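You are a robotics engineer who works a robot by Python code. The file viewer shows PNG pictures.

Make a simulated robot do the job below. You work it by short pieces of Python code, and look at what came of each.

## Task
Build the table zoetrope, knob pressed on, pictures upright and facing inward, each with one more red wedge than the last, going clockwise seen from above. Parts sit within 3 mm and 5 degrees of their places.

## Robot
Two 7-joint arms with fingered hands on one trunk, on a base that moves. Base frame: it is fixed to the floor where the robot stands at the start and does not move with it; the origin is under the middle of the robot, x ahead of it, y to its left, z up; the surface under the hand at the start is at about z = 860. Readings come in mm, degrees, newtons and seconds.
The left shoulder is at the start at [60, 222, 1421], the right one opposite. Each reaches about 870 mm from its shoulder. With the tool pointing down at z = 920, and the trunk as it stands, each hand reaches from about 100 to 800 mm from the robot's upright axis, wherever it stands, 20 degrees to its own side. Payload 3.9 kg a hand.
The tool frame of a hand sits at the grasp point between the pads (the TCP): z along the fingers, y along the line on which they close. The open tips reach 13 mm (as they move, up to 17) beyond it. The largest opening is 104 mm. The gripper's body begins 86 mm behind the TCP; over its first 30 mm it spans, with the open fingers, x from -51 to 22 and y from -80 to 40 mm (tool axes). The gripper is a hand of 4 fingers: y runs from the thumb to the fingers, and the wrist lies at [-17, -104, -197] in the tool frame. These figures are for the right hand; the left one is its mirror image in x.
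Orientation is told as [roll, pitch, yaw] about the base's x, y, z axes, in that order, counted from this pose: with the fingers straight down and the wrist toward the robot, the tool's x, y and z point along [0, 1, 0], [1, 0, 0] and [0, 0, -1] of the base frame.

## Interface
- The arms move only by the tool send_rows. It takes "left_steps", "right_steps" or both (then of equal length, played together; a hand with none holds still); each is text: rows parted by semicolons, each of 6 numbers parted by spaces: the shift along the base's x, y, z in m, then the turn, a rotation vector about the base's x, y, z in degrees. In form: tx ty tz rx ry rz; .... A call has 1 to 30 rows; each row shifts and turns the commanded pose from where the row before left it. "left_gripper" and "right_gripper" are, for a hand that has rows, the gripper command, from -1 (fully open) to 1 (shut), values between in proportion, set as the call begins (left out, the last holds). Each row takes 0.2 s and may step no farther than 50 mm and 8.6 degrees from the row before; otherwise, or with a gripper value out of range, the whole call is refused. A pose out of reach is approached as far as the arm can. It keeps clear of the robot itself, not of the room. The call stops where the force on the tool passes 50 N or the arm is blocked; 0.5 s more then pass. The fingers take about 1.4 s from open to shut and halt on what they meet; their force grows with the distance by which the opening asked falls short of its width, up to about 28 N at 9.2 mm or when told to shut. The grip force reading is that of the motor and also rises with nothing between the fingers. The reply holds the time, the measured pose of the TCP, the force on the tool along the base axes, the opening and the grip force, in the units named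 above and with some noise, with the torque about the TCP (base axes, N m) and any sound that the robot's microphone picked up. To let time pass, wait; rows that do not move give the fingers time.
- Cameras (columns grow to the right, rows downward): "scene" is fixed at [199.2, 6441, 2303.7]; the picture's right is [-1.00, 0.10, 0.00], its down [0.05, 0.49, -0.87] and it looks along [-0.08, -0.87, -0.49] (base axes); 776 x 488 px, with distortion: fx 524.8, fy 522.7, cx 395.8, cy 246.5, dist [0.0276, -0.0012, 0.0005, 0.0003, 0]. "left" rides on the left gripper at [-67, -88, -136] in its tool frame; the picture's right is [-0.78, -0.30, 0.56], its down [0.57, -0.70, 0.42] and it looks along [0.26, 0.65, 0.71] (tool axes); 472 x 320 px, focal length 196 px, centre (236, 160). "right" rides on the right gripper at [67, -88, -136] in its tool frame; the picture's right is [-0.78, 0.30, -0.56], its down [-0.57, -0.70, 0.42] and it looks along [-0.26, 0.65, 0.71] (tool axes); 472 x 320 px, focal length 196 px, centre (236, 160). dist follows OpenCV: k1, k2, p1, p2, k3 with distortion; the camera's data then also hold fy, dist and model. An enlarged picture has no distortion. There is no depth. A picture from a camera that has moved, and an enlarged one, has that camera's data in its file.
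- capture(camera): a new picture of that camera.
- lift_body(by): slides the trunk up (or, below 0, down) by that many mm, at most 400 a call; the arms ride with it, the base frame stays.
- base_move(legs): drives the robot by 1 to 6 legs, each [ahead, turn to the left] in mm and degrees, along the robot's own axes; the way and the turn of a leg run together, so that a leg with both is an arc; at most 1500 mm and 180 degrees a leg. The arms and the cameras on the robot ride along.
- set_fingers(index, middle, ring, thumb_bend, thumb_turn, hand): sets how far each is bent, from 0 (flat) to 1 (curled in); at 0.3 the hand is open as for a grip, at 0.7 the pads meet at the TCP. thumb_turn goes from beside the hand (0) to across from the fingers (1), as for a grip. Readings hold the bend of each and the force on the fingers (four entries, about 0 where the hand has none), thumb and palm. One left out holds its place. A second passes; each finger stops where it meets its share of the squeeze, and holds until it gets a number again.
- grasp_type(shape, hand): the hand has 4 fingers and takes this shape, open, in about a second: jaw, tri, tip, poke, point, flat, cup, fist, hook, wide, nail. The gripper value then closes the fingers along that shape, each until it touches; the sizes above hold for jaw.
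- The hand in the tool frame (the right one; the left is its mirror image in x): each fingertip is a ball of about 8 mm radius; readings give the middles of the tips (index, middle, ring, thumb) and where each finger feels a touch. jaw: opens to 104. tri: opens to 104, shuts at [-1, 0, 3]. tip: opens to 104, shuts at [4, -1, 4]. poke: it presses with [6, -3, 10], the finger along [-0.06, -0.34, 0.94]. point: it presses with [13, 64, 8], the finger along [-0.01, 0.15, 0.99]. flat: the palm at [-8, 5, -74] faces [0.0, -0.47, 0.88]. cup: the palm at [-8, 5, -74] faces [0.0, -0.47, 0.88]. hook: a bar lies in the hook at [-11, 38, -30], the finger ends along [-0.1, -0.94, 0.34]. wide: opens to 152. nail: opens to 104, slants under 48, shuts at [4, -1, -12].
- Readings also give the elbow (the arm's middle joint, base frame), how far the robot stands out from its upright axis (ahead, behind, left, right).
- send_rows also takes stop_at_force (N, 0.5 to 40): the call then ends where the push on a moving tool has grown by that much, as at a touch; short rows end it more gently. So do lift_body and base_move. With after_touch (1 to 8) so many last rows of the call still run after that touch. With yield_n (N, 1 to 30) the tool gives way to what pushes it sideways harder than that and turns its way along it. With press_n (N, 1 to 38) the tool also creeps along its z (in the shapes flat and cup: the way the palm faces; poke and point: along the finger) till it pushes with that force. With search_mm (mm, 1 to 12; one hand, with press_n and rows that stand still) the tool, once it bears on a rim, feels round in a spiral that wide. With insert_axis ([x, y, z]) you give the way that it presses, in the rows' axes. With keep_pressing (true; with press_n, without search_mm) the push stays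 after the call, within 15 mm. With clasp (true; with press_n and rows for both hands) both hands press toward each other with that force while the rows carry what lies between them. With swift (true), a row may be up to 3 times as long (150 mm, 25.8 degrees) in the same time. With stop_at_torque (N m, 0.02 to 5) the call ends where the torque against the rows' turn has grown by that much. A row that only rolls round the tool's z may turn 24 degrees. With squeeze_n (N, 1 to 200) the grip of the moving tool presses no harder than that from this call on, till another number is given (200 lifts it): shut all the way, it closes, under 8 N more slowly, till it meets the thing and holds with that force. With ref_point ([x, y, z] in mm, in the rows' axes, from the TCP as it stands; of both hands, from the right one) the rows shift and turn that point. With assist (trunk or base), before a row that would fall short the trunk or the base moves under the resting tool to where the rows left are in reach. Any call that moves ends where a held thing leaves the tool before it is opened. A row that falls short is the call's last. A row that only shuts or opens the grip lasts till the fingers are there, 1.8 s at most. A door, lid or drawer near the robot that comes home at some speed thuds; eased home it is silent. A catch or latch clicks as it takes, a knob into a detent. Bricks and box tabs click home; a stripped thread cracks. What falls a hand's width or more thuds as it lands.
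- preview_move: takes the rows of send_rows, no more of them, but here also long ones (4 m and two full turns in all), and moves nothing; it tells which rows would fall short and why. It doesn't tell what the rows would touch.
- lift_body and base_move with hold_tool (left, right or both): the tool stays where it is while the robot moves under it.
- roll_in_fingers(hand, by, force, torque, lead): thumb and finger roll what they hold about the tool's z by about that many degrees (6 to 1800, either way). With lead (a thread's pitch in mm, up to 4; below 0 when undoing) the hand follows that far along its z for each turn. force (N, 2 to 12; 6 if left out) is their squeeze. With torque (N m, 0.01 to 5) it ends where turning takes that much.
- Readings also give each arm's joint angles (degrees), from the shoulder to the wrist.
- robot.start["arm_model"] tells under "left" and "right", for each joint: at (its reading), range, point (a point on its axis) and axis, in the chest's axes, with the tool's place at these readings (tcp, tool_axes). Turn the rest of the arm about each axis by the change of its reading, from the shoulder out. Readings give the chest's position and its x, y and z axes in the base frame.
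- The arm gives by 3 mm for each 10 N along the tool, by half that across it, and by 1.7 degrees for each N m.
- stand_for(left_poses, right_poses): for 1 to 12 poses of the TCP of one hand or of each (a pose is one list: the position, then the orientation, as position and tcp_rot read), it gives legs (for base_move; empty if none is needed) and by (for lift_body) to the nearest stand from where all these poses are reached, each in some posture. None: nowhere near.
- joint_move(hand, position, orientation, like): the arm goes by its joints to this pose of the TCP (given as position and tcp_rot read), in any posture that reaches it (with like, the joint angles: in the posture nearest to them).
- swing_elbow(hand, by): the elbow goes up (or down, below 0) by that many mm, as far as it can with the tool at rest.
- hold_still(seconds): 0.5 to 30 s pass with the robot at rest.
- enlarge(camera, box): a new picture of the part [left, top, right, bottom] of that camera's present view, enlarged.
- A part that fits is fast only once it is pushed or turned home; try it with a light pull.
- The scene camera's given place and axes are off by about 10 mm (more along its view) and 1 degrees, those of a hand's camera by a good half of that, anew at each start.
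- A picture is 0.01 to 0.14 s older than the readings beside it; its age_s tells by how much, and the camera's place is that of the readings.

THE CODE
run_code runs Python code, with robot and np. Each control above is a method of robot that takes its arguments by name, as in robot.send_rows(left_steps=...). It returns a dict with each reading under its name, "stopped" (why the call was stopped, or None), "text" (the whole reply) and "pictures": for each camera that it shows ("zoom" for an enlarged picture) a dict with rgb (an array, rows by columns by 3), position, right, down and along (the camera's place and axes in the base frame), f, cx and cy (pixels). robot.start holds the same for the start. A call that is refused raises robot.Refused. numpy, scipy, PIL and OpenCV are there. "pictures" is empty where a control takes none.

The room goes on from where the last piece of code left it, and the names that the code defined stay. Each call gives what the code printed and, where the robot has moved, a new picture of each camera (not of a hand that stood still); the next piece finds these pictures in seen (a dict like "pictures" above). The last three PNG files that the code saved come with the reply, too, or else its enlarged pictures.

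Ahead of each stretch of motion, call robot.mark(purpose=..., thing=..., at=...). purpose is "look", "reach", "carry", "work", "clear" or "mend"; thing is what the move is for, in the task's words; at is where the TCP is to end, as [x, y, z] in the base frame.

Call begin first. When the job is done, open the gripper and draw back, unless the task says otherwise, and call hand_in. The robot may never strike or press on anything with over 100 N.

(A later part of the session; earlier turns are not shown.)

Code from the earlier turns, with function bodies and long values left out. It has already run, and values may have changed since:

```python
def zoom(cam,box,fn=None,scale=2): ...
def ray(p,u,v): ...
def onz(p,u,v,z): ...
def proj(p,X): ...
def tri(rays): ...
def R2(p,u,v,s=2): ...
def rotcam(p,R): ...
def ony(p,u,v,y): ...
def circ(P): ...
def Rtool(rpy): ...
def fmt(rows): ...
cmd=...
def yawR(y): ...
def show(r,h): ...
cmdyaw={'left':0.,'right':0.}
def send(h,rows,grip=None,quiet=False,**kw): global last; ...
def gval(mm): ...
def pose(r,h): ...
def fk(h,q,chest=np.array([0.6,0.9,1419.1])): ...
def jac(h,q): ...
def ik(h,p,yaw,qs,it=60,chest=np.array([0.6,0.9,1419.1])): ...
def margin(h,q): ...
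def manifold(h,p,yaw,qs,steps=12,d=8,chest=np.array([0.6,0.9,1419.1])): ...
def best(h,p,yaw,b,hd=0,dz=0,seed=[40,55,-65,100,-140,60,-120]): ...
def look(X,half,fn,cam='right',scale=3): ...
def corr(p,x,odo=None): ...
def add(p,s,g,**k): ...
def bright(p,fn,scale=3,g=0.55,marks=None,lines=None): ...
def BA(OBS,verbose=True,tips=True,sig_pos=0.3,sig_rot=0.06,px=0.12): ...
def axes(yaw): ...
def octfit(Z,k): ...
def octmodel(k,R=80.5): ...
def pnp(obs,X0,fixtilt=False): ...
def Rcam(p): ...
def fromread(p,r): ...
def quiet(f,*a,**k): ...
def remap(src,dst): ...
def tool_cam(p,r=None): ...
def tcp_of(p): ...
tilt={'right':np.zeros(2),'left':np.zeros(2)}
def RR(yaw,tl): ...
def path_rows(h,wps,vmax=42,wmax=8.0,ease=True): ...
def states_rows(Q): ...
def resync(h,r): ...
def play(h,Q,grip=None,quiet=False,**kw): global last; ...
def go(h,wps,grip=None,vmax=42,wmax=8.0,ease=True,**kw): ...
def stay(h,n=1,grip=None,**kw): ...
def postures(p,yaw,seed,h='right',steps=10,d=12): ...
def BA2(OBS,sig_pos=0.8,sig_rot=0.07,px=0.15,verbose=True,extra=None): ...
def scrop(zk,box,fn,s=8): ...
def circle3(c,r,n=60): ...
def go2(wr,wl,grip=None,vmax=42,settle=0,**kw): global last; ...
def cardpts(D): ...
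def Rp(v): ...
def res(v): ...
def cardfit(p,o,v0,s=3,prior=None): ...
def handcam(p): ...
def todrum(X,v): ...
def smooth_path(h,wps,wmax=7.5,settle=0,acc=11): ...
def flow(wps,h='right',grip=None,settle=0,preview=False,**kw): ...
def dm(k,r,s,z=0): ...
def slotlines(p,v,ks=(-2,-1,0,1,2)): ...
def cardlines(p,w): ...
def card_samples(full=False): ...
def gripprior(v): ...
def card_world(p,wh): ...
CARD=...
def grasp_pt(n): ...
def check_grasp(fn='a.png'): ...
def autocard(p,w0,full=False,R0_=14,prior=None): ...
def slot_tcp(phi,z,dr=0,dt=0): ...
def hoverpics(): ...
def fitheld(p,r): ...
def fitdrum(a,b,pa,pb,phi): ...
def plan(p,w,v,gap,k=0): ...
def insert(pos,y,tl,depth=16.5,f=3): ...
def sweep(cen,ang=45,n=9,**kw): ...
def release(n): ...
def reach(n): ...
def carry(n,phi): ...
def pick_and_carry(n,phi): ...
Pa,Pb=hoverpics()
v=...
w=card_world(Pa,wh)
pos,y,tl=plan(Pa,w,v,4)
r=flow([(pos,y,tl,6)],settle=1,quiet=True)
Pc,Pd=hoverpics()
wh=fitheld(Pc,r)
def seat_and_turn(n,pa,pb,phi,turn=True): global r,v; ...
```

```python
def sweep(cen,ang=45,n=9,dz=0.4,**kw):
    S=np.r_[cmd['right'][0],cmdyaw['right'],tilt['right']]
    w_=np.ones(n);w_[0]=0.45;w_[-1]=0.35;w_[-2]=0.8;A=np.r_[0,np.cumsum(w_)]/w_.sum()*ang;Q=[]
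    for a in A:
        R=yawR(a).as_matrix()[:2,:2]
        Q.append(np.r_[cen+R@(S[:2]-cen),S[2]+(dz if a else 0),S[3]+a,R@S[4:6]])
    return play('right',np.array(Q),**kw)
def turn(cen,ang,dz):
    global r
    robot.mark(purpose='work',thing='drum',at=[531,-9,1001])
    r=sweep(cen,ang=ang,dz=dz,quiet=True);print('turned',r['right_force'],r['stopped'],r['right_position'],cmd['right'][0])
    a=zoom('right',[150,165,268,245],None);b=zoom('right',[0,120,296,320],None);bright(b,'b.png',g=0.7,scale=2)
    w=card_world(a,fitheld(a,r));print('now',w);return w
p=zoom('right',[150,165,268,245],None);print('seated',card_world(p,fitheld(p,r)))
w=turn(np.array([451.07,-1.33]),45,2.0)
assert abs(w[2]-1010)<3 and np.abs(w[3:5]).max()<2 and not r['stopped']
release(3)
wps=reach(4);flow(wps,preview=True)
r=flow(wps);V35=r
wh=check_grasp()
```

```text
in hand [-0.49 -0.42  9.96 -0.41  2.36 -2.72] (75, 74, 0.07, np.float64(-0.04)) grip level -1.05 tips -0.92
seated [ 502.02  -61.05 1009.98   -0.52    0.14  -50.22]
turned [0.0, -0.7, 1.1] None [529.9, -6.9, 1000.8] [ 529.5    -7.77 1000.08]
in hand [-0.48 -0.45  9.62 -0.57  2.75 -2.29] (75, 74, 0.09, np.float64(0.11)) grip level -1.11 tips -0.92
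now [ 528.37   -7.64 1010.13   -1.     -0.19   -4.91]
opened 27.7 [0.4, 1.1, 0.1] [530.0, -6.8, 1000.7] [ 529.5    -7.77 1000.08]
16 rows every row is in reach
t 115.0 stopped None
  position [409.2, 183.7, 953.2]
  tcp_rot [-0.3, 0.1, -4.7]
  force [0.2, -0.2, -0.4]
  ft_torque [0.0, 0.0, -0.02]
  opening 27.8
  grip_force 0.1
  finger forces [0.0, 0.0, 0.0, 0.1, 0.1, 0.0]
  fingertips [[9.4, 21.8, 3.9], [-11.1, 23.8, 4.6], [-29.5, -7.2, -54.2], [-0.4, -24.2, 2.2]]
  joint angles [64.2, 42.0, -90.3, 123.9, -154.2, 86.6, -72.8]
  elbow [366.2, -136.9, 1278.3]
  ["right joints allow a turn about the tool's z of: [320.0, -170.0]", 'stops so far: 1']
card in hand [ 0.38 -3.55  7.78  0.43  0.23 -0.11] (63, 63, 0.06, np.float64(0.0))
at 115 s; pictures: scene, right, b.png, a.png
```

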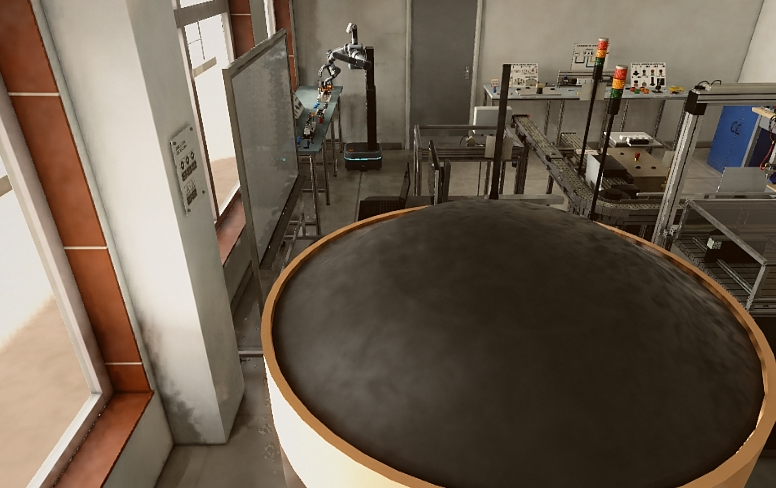

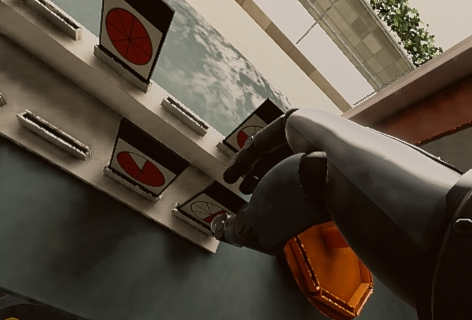

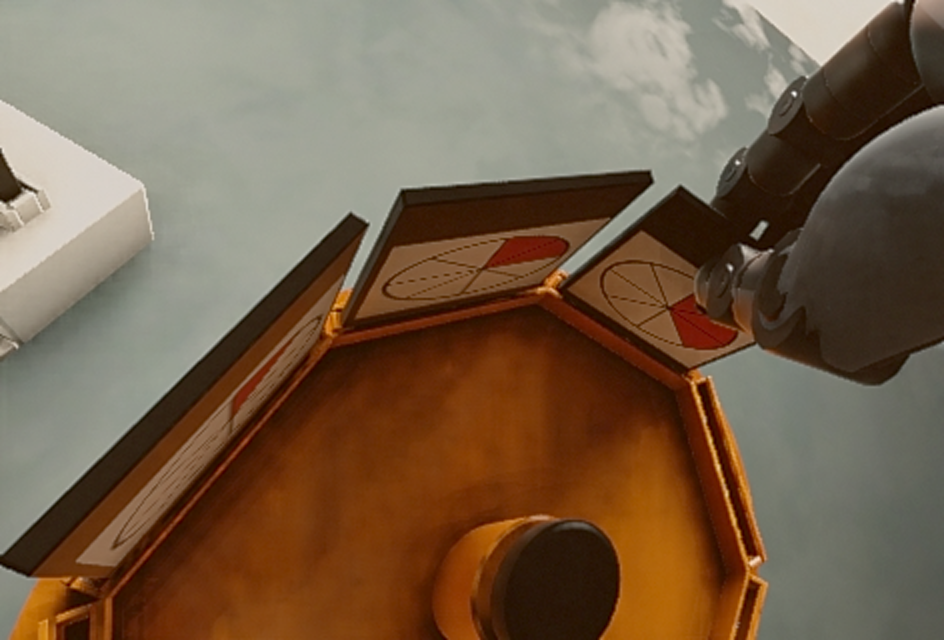

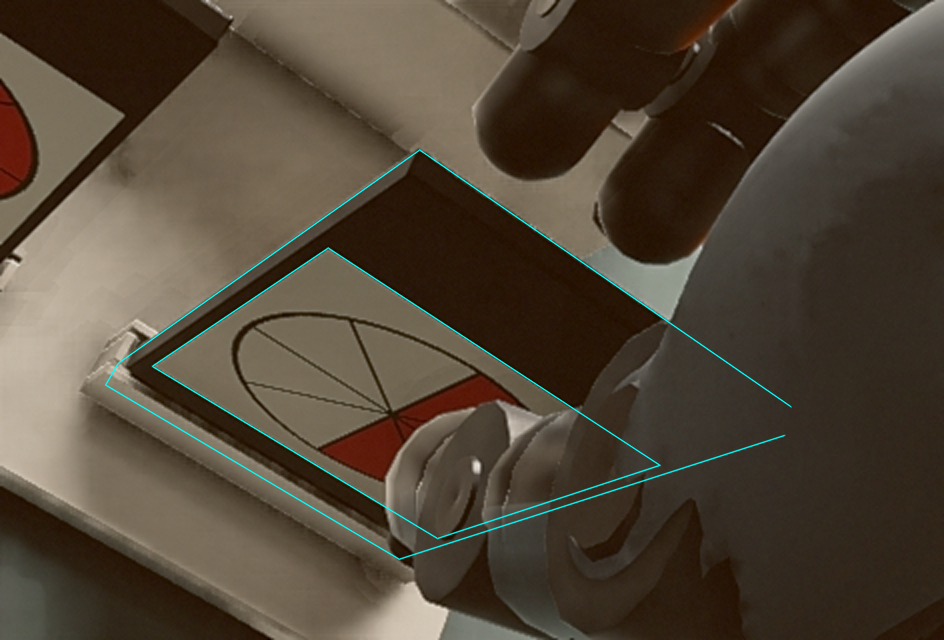

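```python
def carry(n,phi):
    ex,ey=axes(phi);tl=(-3.0*ex+0.0*ey)[:2];y=phi-0.5
    g=slot_tcp(phi,1030,dr=3,dt=-1);c=cmd['right'][0].copy()
    robot.mark(purpose='carry',thing=f'card with {n} wedges',at=slot_tcp(phi,1000).round().tolist())
    top=1115;a=np.r_[c[:2],0];b=np.r_[g[:2],0];dv=(b-a)/np.linalg.norm(b-a)
    return [(c+[0,0,20],-4.7,None,8),(a+[0,0,top-25],-4.7,None,30),(a+dv*35+[0,0,top],-4.7+(y+4.7)*0.1,None,34),(b-dv*22+[0,0,top],y+1,tl,42),(b+[0,0,top-16],y,tl,24),(g,y,tl,20)]
r=pick_and_carry(4,-50);V36=r
Pa,Pb=hoverpics();wh=fitheld(Pa,r)
```

```text
[5.8, 2.9, 0.0, 0.1, 8.6, 0.0] [[6.9, 1.2, 4.2], [-10.7, 0.4, 4.3], None, [-0.2, -2.6, 2.5]]
20 rows every row is in reach
t 120.8 stopped None
  position [505.2, -65.2, 1029.8]
  tcp_rot [-0.3, -2.6, -50.7]
  force [-0.4, -0.5, -0.5]
  ft_torque [0.02, 0.01, -0.01]
  opening 0.0
  grip_force 11.5
  finger forces [7.1, 4.6, 0.0, 0.1, 11.7, 0.0]
  fingertips [[7.1, 5.7, 3.5], [-10.7, 6.7, 4.0], [-30.3, -4.3, -63.3], [-0.3, -8.6, 1.8]]
  joint angles [60.4, 77.4, -75.8, 121.3, -136.9, 87.5, -65.8]
  elbow [266.9, -261.5, 1363.4]
  ["right joints allow a turn about the tool's z of: [270.0, -70.0]", 'stops so far: 1']
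tcp [ 505.29  -64.51 1029.51] cmd [ 503.72  -65.35 1030.  ]
in hand [-1.05 -2.63  9.89 -1.2   2.02  1.29] (72, 72, 0.08, np.float64(-0.03)) grip level -1.52 tips -1.2
at 121 s; pictures: scene, right, a.png, b.png
```

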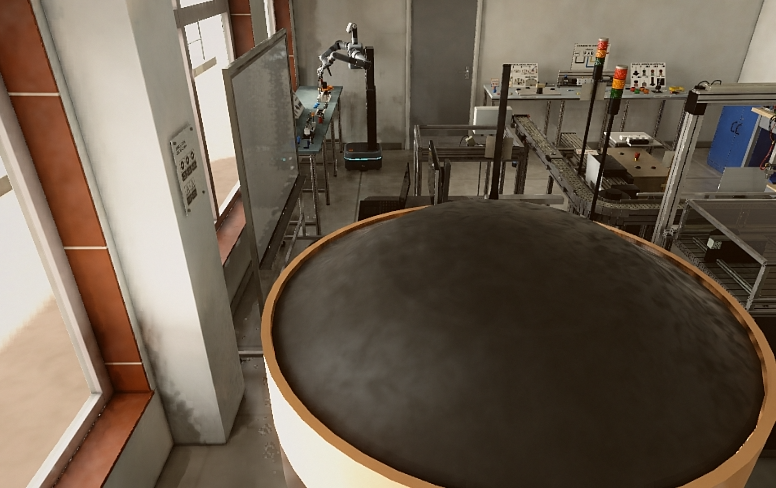

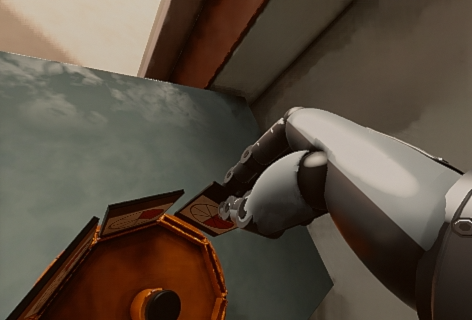

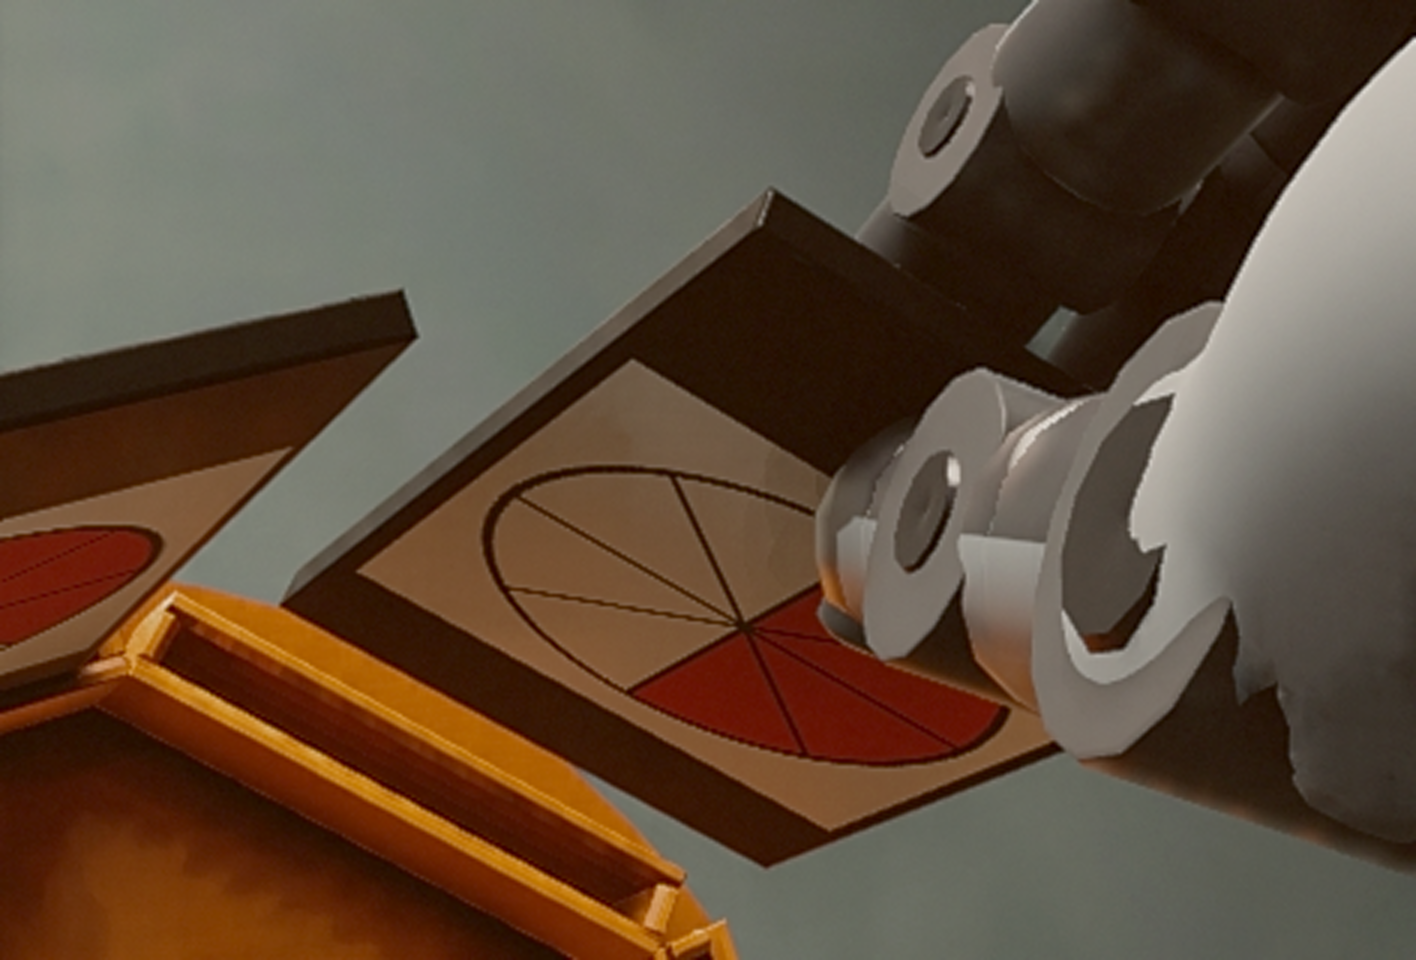

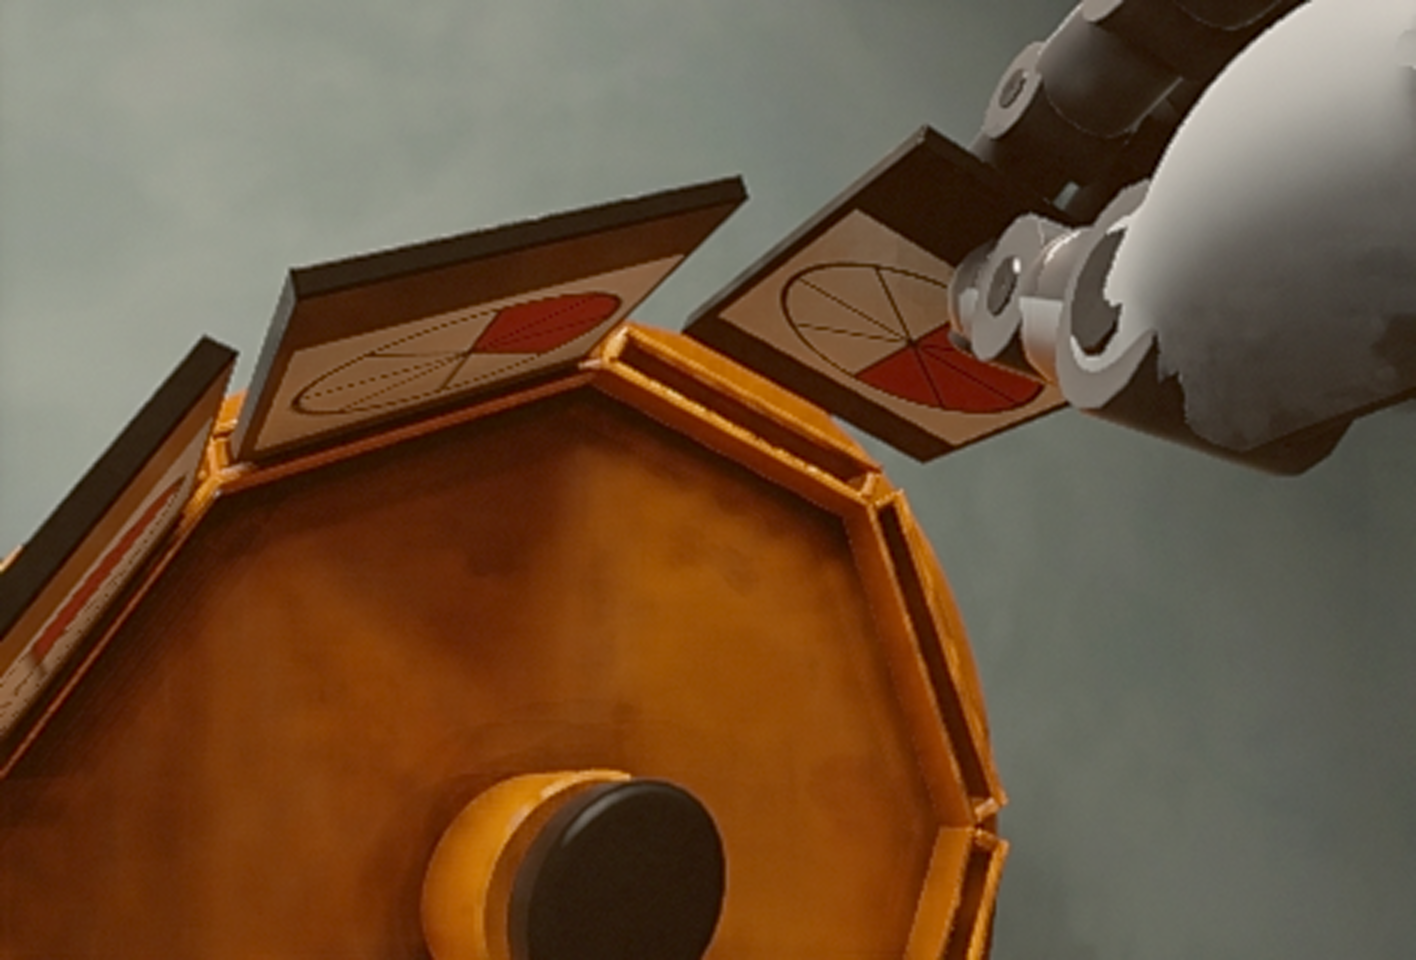

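```python
v=fitdrum(Pa,Pb,{(0,'oL'):(175,590),(0,'oR'):(686,872),(-1,'oL'):(723,921),(0,'iL'):(131,666),(0,'iR'):(662,951)},{(1,'iL'):(218,483),(-1,'oR'):(1007,801),(-2,'oL'):(1009,843),(-1,'iR'):(976,822)},-50)
w=card_world(Pa,wh); pos,y,tl=plan(Pa,w,v,4)
print(v,w,pos,y,tl,cmd['right'])
import inspect
```

```text
drum [451.29  -1.96 930.54  -0.17   0.16 -49.57] max res px 0.49
bottom-slot (radial,tang,z) [ 4.22 -4.43 15.12] lean [-1.48 -0.65  0.08] move [ -0.4    3.96 -11.03]
[451.29  -1.96 930.54  -0.17   0.16 -49.57] [ 502.33  -64.98 1039.35   -1.45    0.7   -49.49] [ 503.32  -61.39 1018.97] -50.65195496016162 [-0.85 -2.63] [array([ 503.72,  -65.35, 1030.  ]), Rotation.from_matrix(array([[1., 0., 0.],
                            [0., 1., 0.],
                            [0., 0., 1.]]))]
at 121 s; pictures: none, as the robot has not moved
```

```python
r=flow([(pos,y,tl,6)],settle=1,quiet=True); Pc,Pd=hoverpics(); wh=fitheld(Pc,r)
```

```text
tcp [ 504.2   -60.46 1018.78] cmd [ 503.32  -61.39 1018.97]
in hand [-0.8  -2.71 10.04 -0.73  2.    2.21] (71, 71, 0.1, np.float64(-0.01)) grip level -1.28 tips -0.88
at 122 s; pictures: scene, right, a.png, b.png
```

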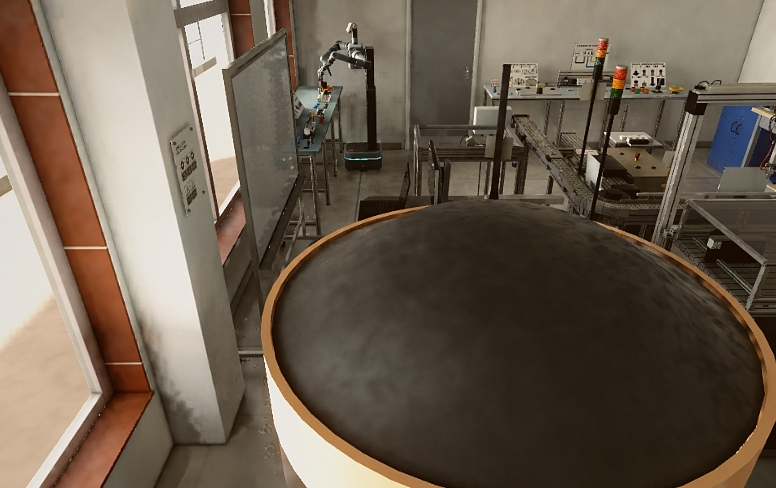

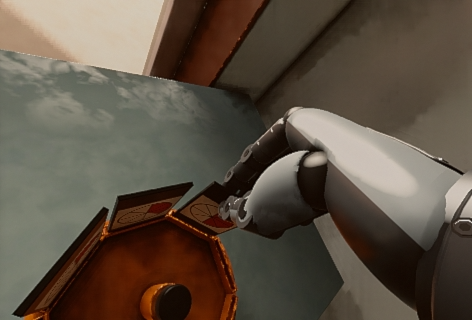

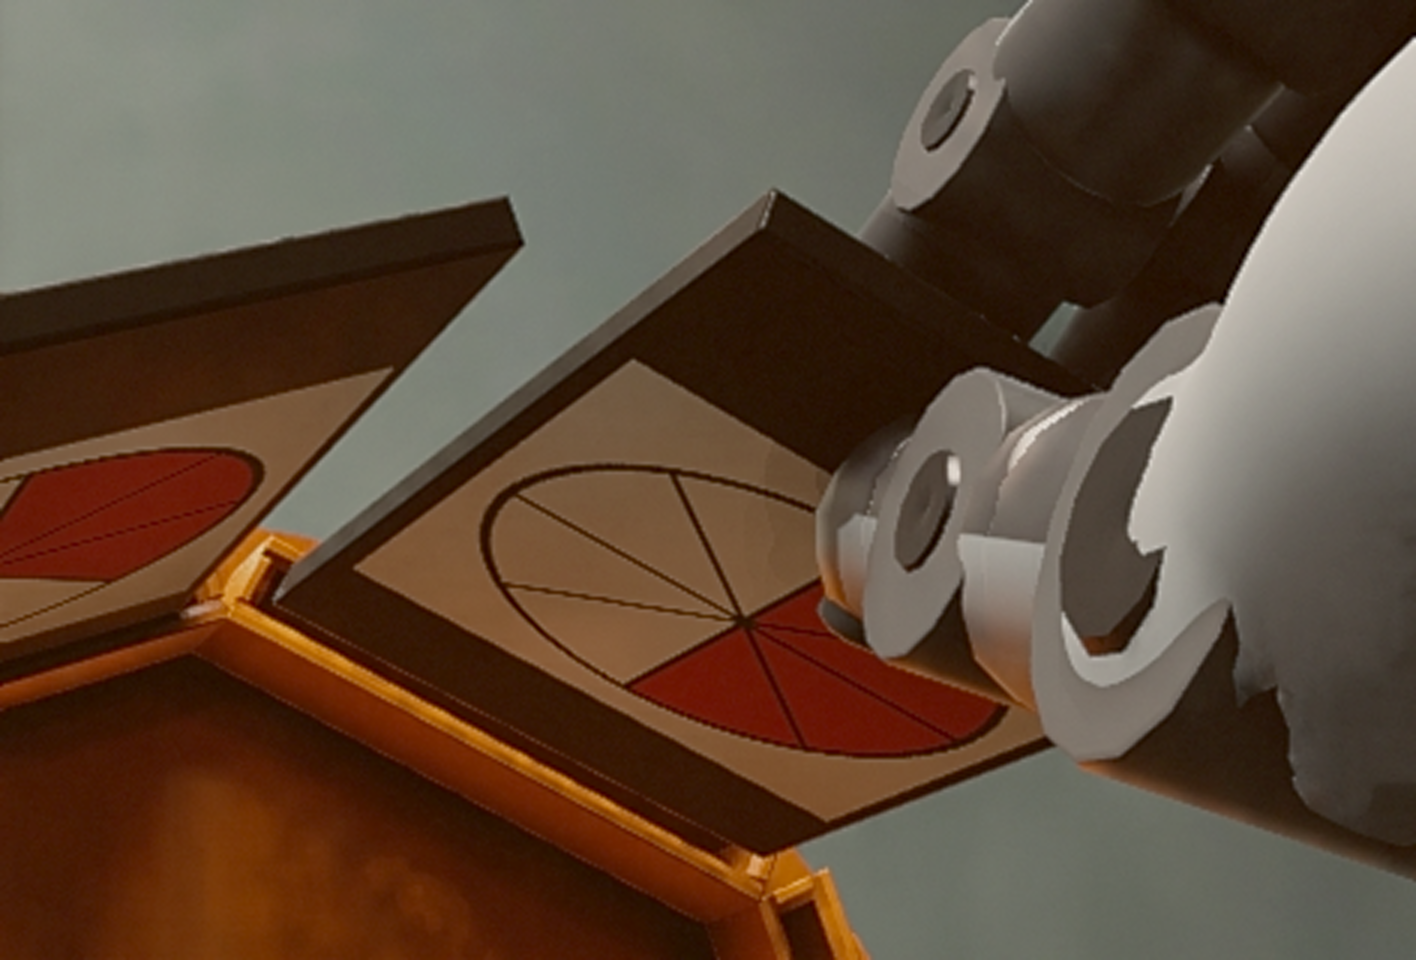

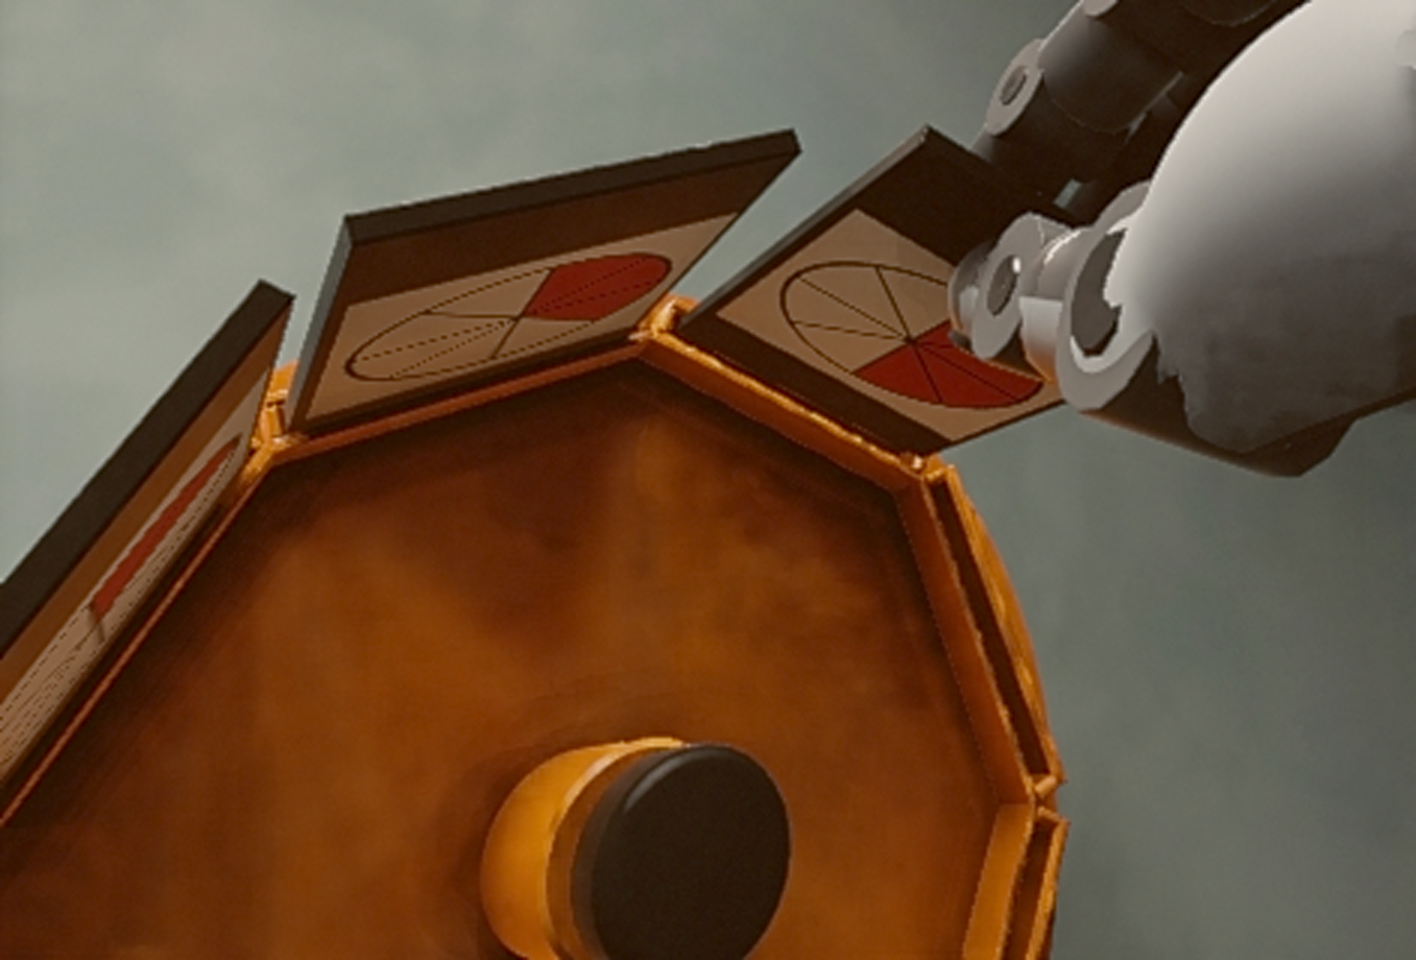

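```python
v=fitdrum(Pc,Pd,{(0,'oL'):(268,533),(-1,'oL'):(828,870),(0,'iL'):(227,608),(0,'iR'):(764,902)},{(1,'iL'):(271,455),(-1,'oR'):(1064,780),(-2,'oL'):(1067,823),(-1,'iR'):(1035,802)},-50)
w=card_world(Pc,wh); pos,y,tl=plan(Pc,w,v,1); cen=cmd['right'][0][:2]+v[:2]-tcp_of(Pc)[0][:2]
print(pos,y,tl,cen)
```

```text
drum [451.95  -2.19 930.62  -0.35  -0.37 -49.49] max res px 0.42
bottom-slot (radial,tang,z) [-0.17 -0.2   3.71] lean [ 0.5  -0.48  0.98] move [ 1.3  -0.09 -2.74]
[ 504.62  -61.49 1016.23] -51.64161071147842 [-0.86 -1.92] [451.07  -3.12]
at 122 s; pictures: none, as the robot has not moved
```

```python
r=insert(pos,y,tl)
p=zoom('right',[150,165,268,245],None); w=card_world(p,fitheld(p,r)); print(w, r['right_position'], cmd['right'][0]); bright(p,'a.png',g=0.7,scale=2)
```

```text
went below the lip by 15.5 force [-0.4, 0.2, 2.0] | None
in hand [-0.71 -2.64 10.21 -0.98  2.49  1.72] (72, 72, 0.1, np.float64(0.02)) grip level -1.31 tips -0.88
[ 501.7   -63.31 1009.17    0.27    0.61  -49.8 ] [504.7, -62.6, 998.5] [504.62 -61.49 999.73]
at 124 s; pictures: scene, right, a.png
```

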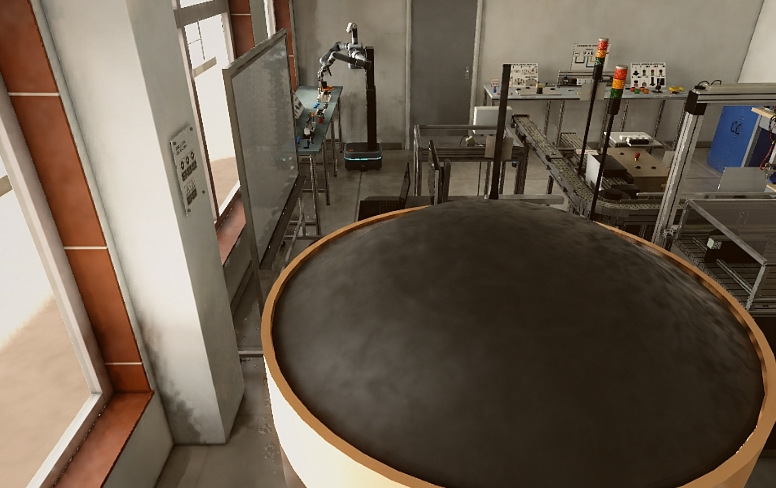

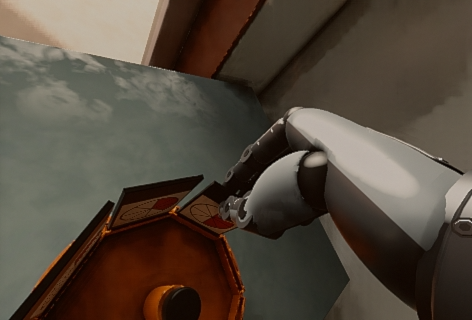

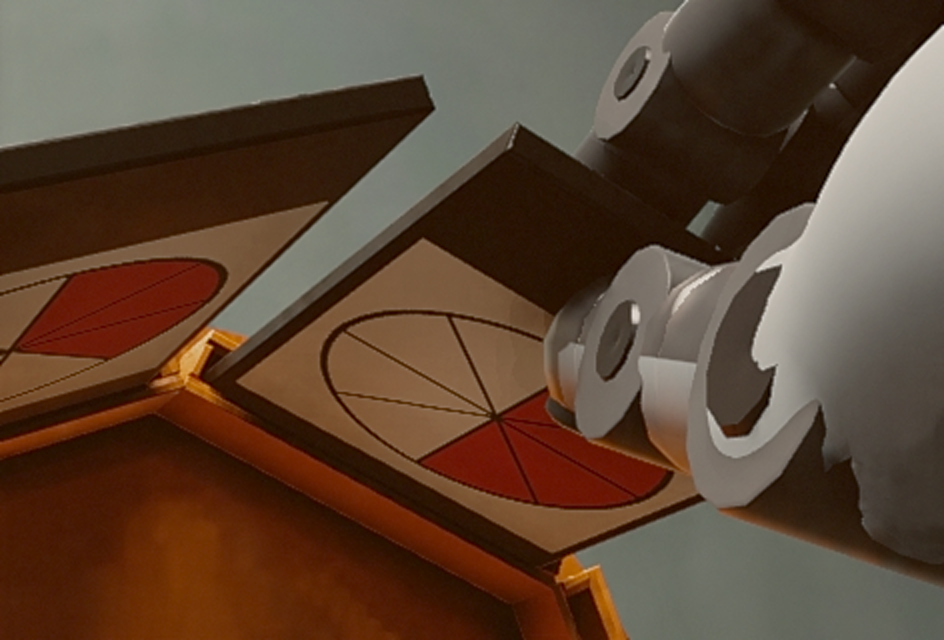

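```python
w=turn(cen,45,0.8)
```

```text
turned [1.6, 0.5, 1.0] None [528.7, -7.4, 999.4] [ 530.2    -6.53 1000.53]
in hand [-0.65 -2.57 10.01 -1.51  1.71  1.85] (72, 71, 0.1, np.float64(0.16)) grip level -1.05 tips -0.88
now [ 529.5    -8.25 1009.16   -0.93    0.27   -5.05]
at 126 s; pictures: scene, right, b.png
```

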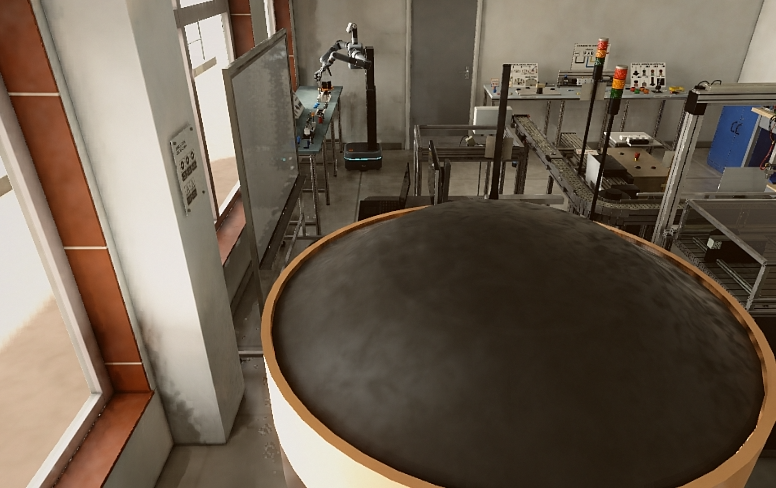

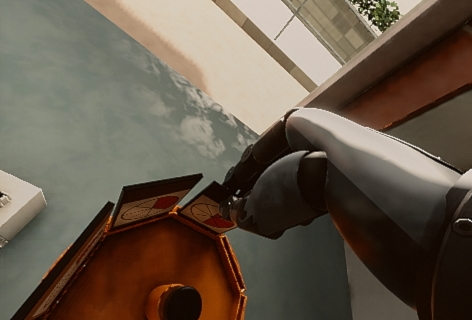

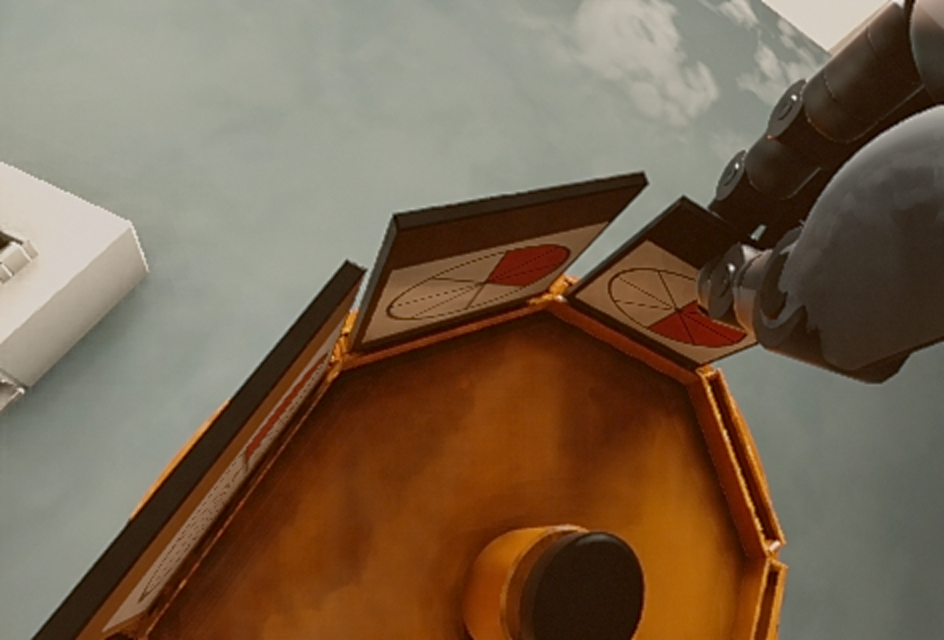

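```python
print(CARD); print([grasp_pt(n) for n in (5,6,7,8)])
```

```text
{1: (497.1, 255.2, 1004.4), 2: (420.2, 341.0, 964.4), 3: (510.5, 412.8, 1004.4), 4: (407.0, 183.0, 964.4), 5: (426.8, 420.0, 964.4), 6: (490.6, 176.2, 1004.4), 7: (413.6, 262.0, 964.4), 8: (503.7, 334.0, 1004.4)}
[array([428.38, 420.87, 953.9 ]), array([492.18, 177.07, 993.9 ]), array([415.18, 262.87, 953.9 ]), array([505.28, 334.87, 993.9 ])]
at 126 s; pictures: none, as the robot has not moved
```

```python
release(4); wps=reach(5); flow(wps,preview=True)
pv=robot.preview_move(right_steps=fmt(states_rows(smooth_path('right',wps))))
print(pv['text'])
```

```text
opened 28.9 [0.4, 0.6, 0.5] [530.4, -6.7, 1000.1] [ 530.2    -6.53 1000.53]
21 rows every row is in reach
every row is in reach
right fingertips at the last pose, as now bent (base frame): [[452.0, 427.0, 949.0], [449.0, 408.0, 949.0], [419.0, 391.0, 1007.0], [404.0, 421.0, 950.0]]
at 128 s; pictures: scene, right
```

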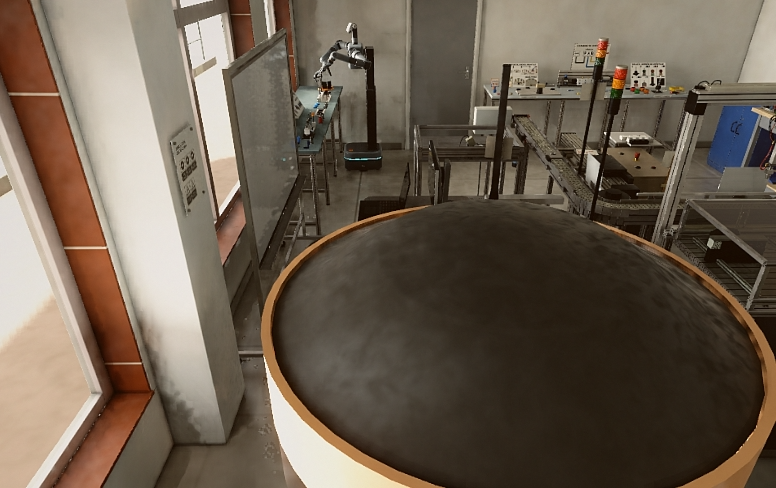

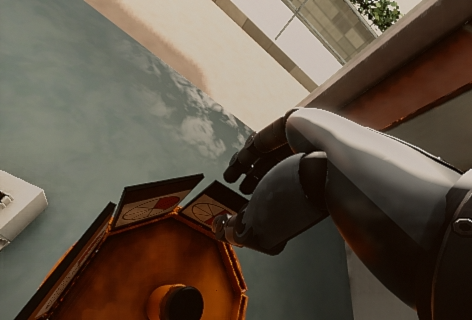

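```python
r=flow(wps); wh=check_grasp()
```

```text
t 132.1 stopped None
  position [430.2, 420.3, 953.0]
  tcp_rot [-0.2, 0.2, -4.8]
  force [0.1, 0.1, 0.4]
  ft_torque [0.01, 0.01, 0.01]
  opening 29.2
  grip_force 0.1
  finger forces [0.1, 0.1, 0.0, 0.0, 0.0, 0.1]
  fingertips [[8.6, 23.0, 3.9], [-10.9, 22.4, 4.3], [-30.5, -6.4, -54.1], [-0.8, -24.2, 3.1]]
  joint angles [74.9, -3.7, -87.4, 76.5, -143.6, 86.0, -74.6]
  elbow [377.8, 92.1, 1269.9]
  ["right joints allow a turn about the tool's z of: [30.0, -70.0]", 'stops so far: 1']
card in hand [-3.1   0.75  9.76  0.37 -0.36 -0.15] (65, 63, 0.12, np.float64(-0.0))
at 132 s; pictures: scene, right, a.png
```

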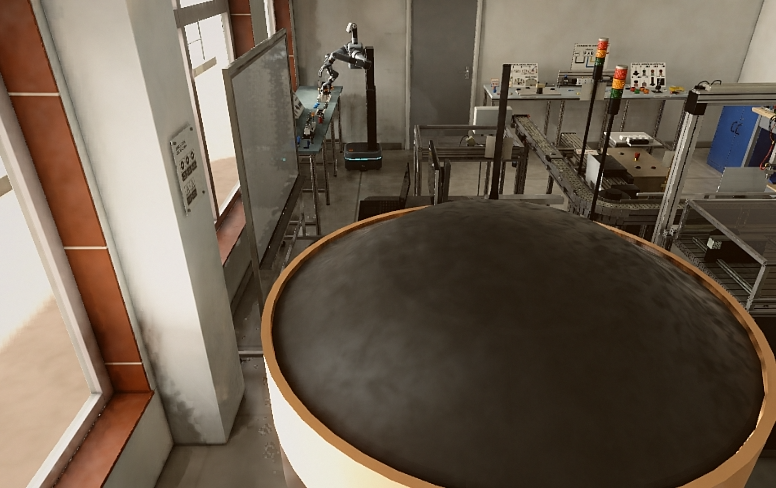

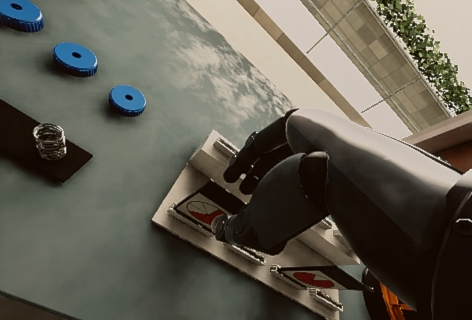

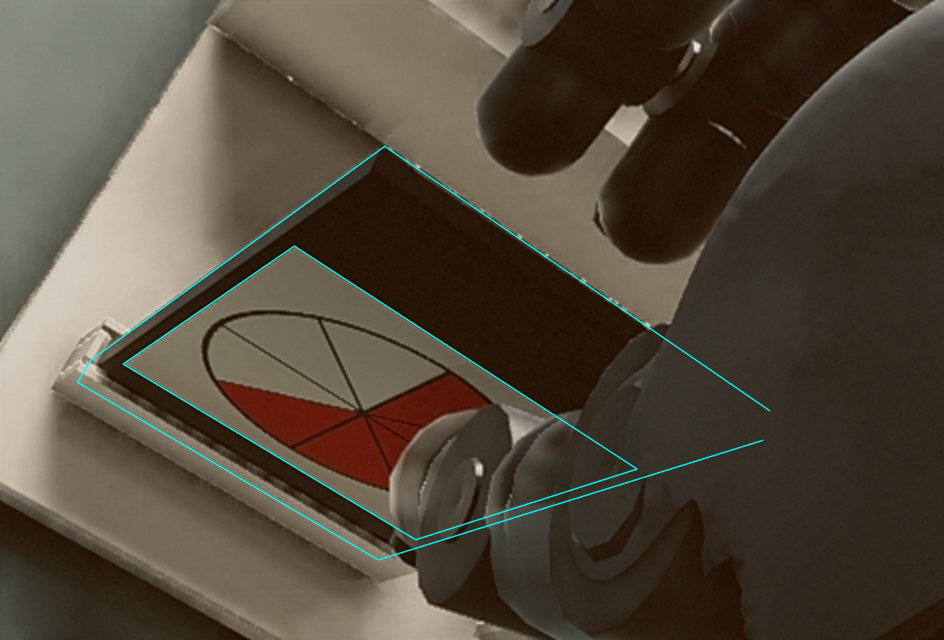

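```python
r=pick_and_carry(5,-50); Pa,Pb=hoverpics(); wh=fitheld(Pa,r)
```

```text
[7.3, 2.4, 0.0, 0.0, 9.5, 0.0] [[6.4, 0.0, 5.3], [-11.4, -0.5, 3.0], None, [0.7, -3.8, 2.7]]
25 rows every row is in reach
t 139.3 stopped None
  position [504.0, -65.1, 1029.5]
  tcp_rot [-0.3, -3.0, -50.5]
  force [0.0, 0.2, -0.2]
  ft_torque [-0.03, 0.02, 0.01]
  opening 0.0
  grip_force 11.3
  finger forces [8.3, 3.5, 0.0, 0.0, 12.0, 0.0]
  fingertips [[8.0, 4.1, 5.2], [-10.8, 5.9, 3.4], [-29.8, -4.7, -63.6], [0.1, -9.8, 3.8]]
  joint angles [73.9, 77.0, -91.0, 121.0, -133.7, 83.7, -60.8]
  elbow [280.0, -250.1, 1394.4]
  ["right joints allow a turn about the tool's z of: [270.0, -70.0]", 'stops so far: 1']
tcp [ 505.91  -63.77 1030.56] cmd [ 503.72  -65.35 1030.  ]
in hand [-1.44  0.65  9.37 -1.67  4.94  2.71] (74, 74, 0.07, np.float64(0.06)) grip level -2.56 tips -2.4
at 139 s; pictures: scene, right, a.png, b.png
```

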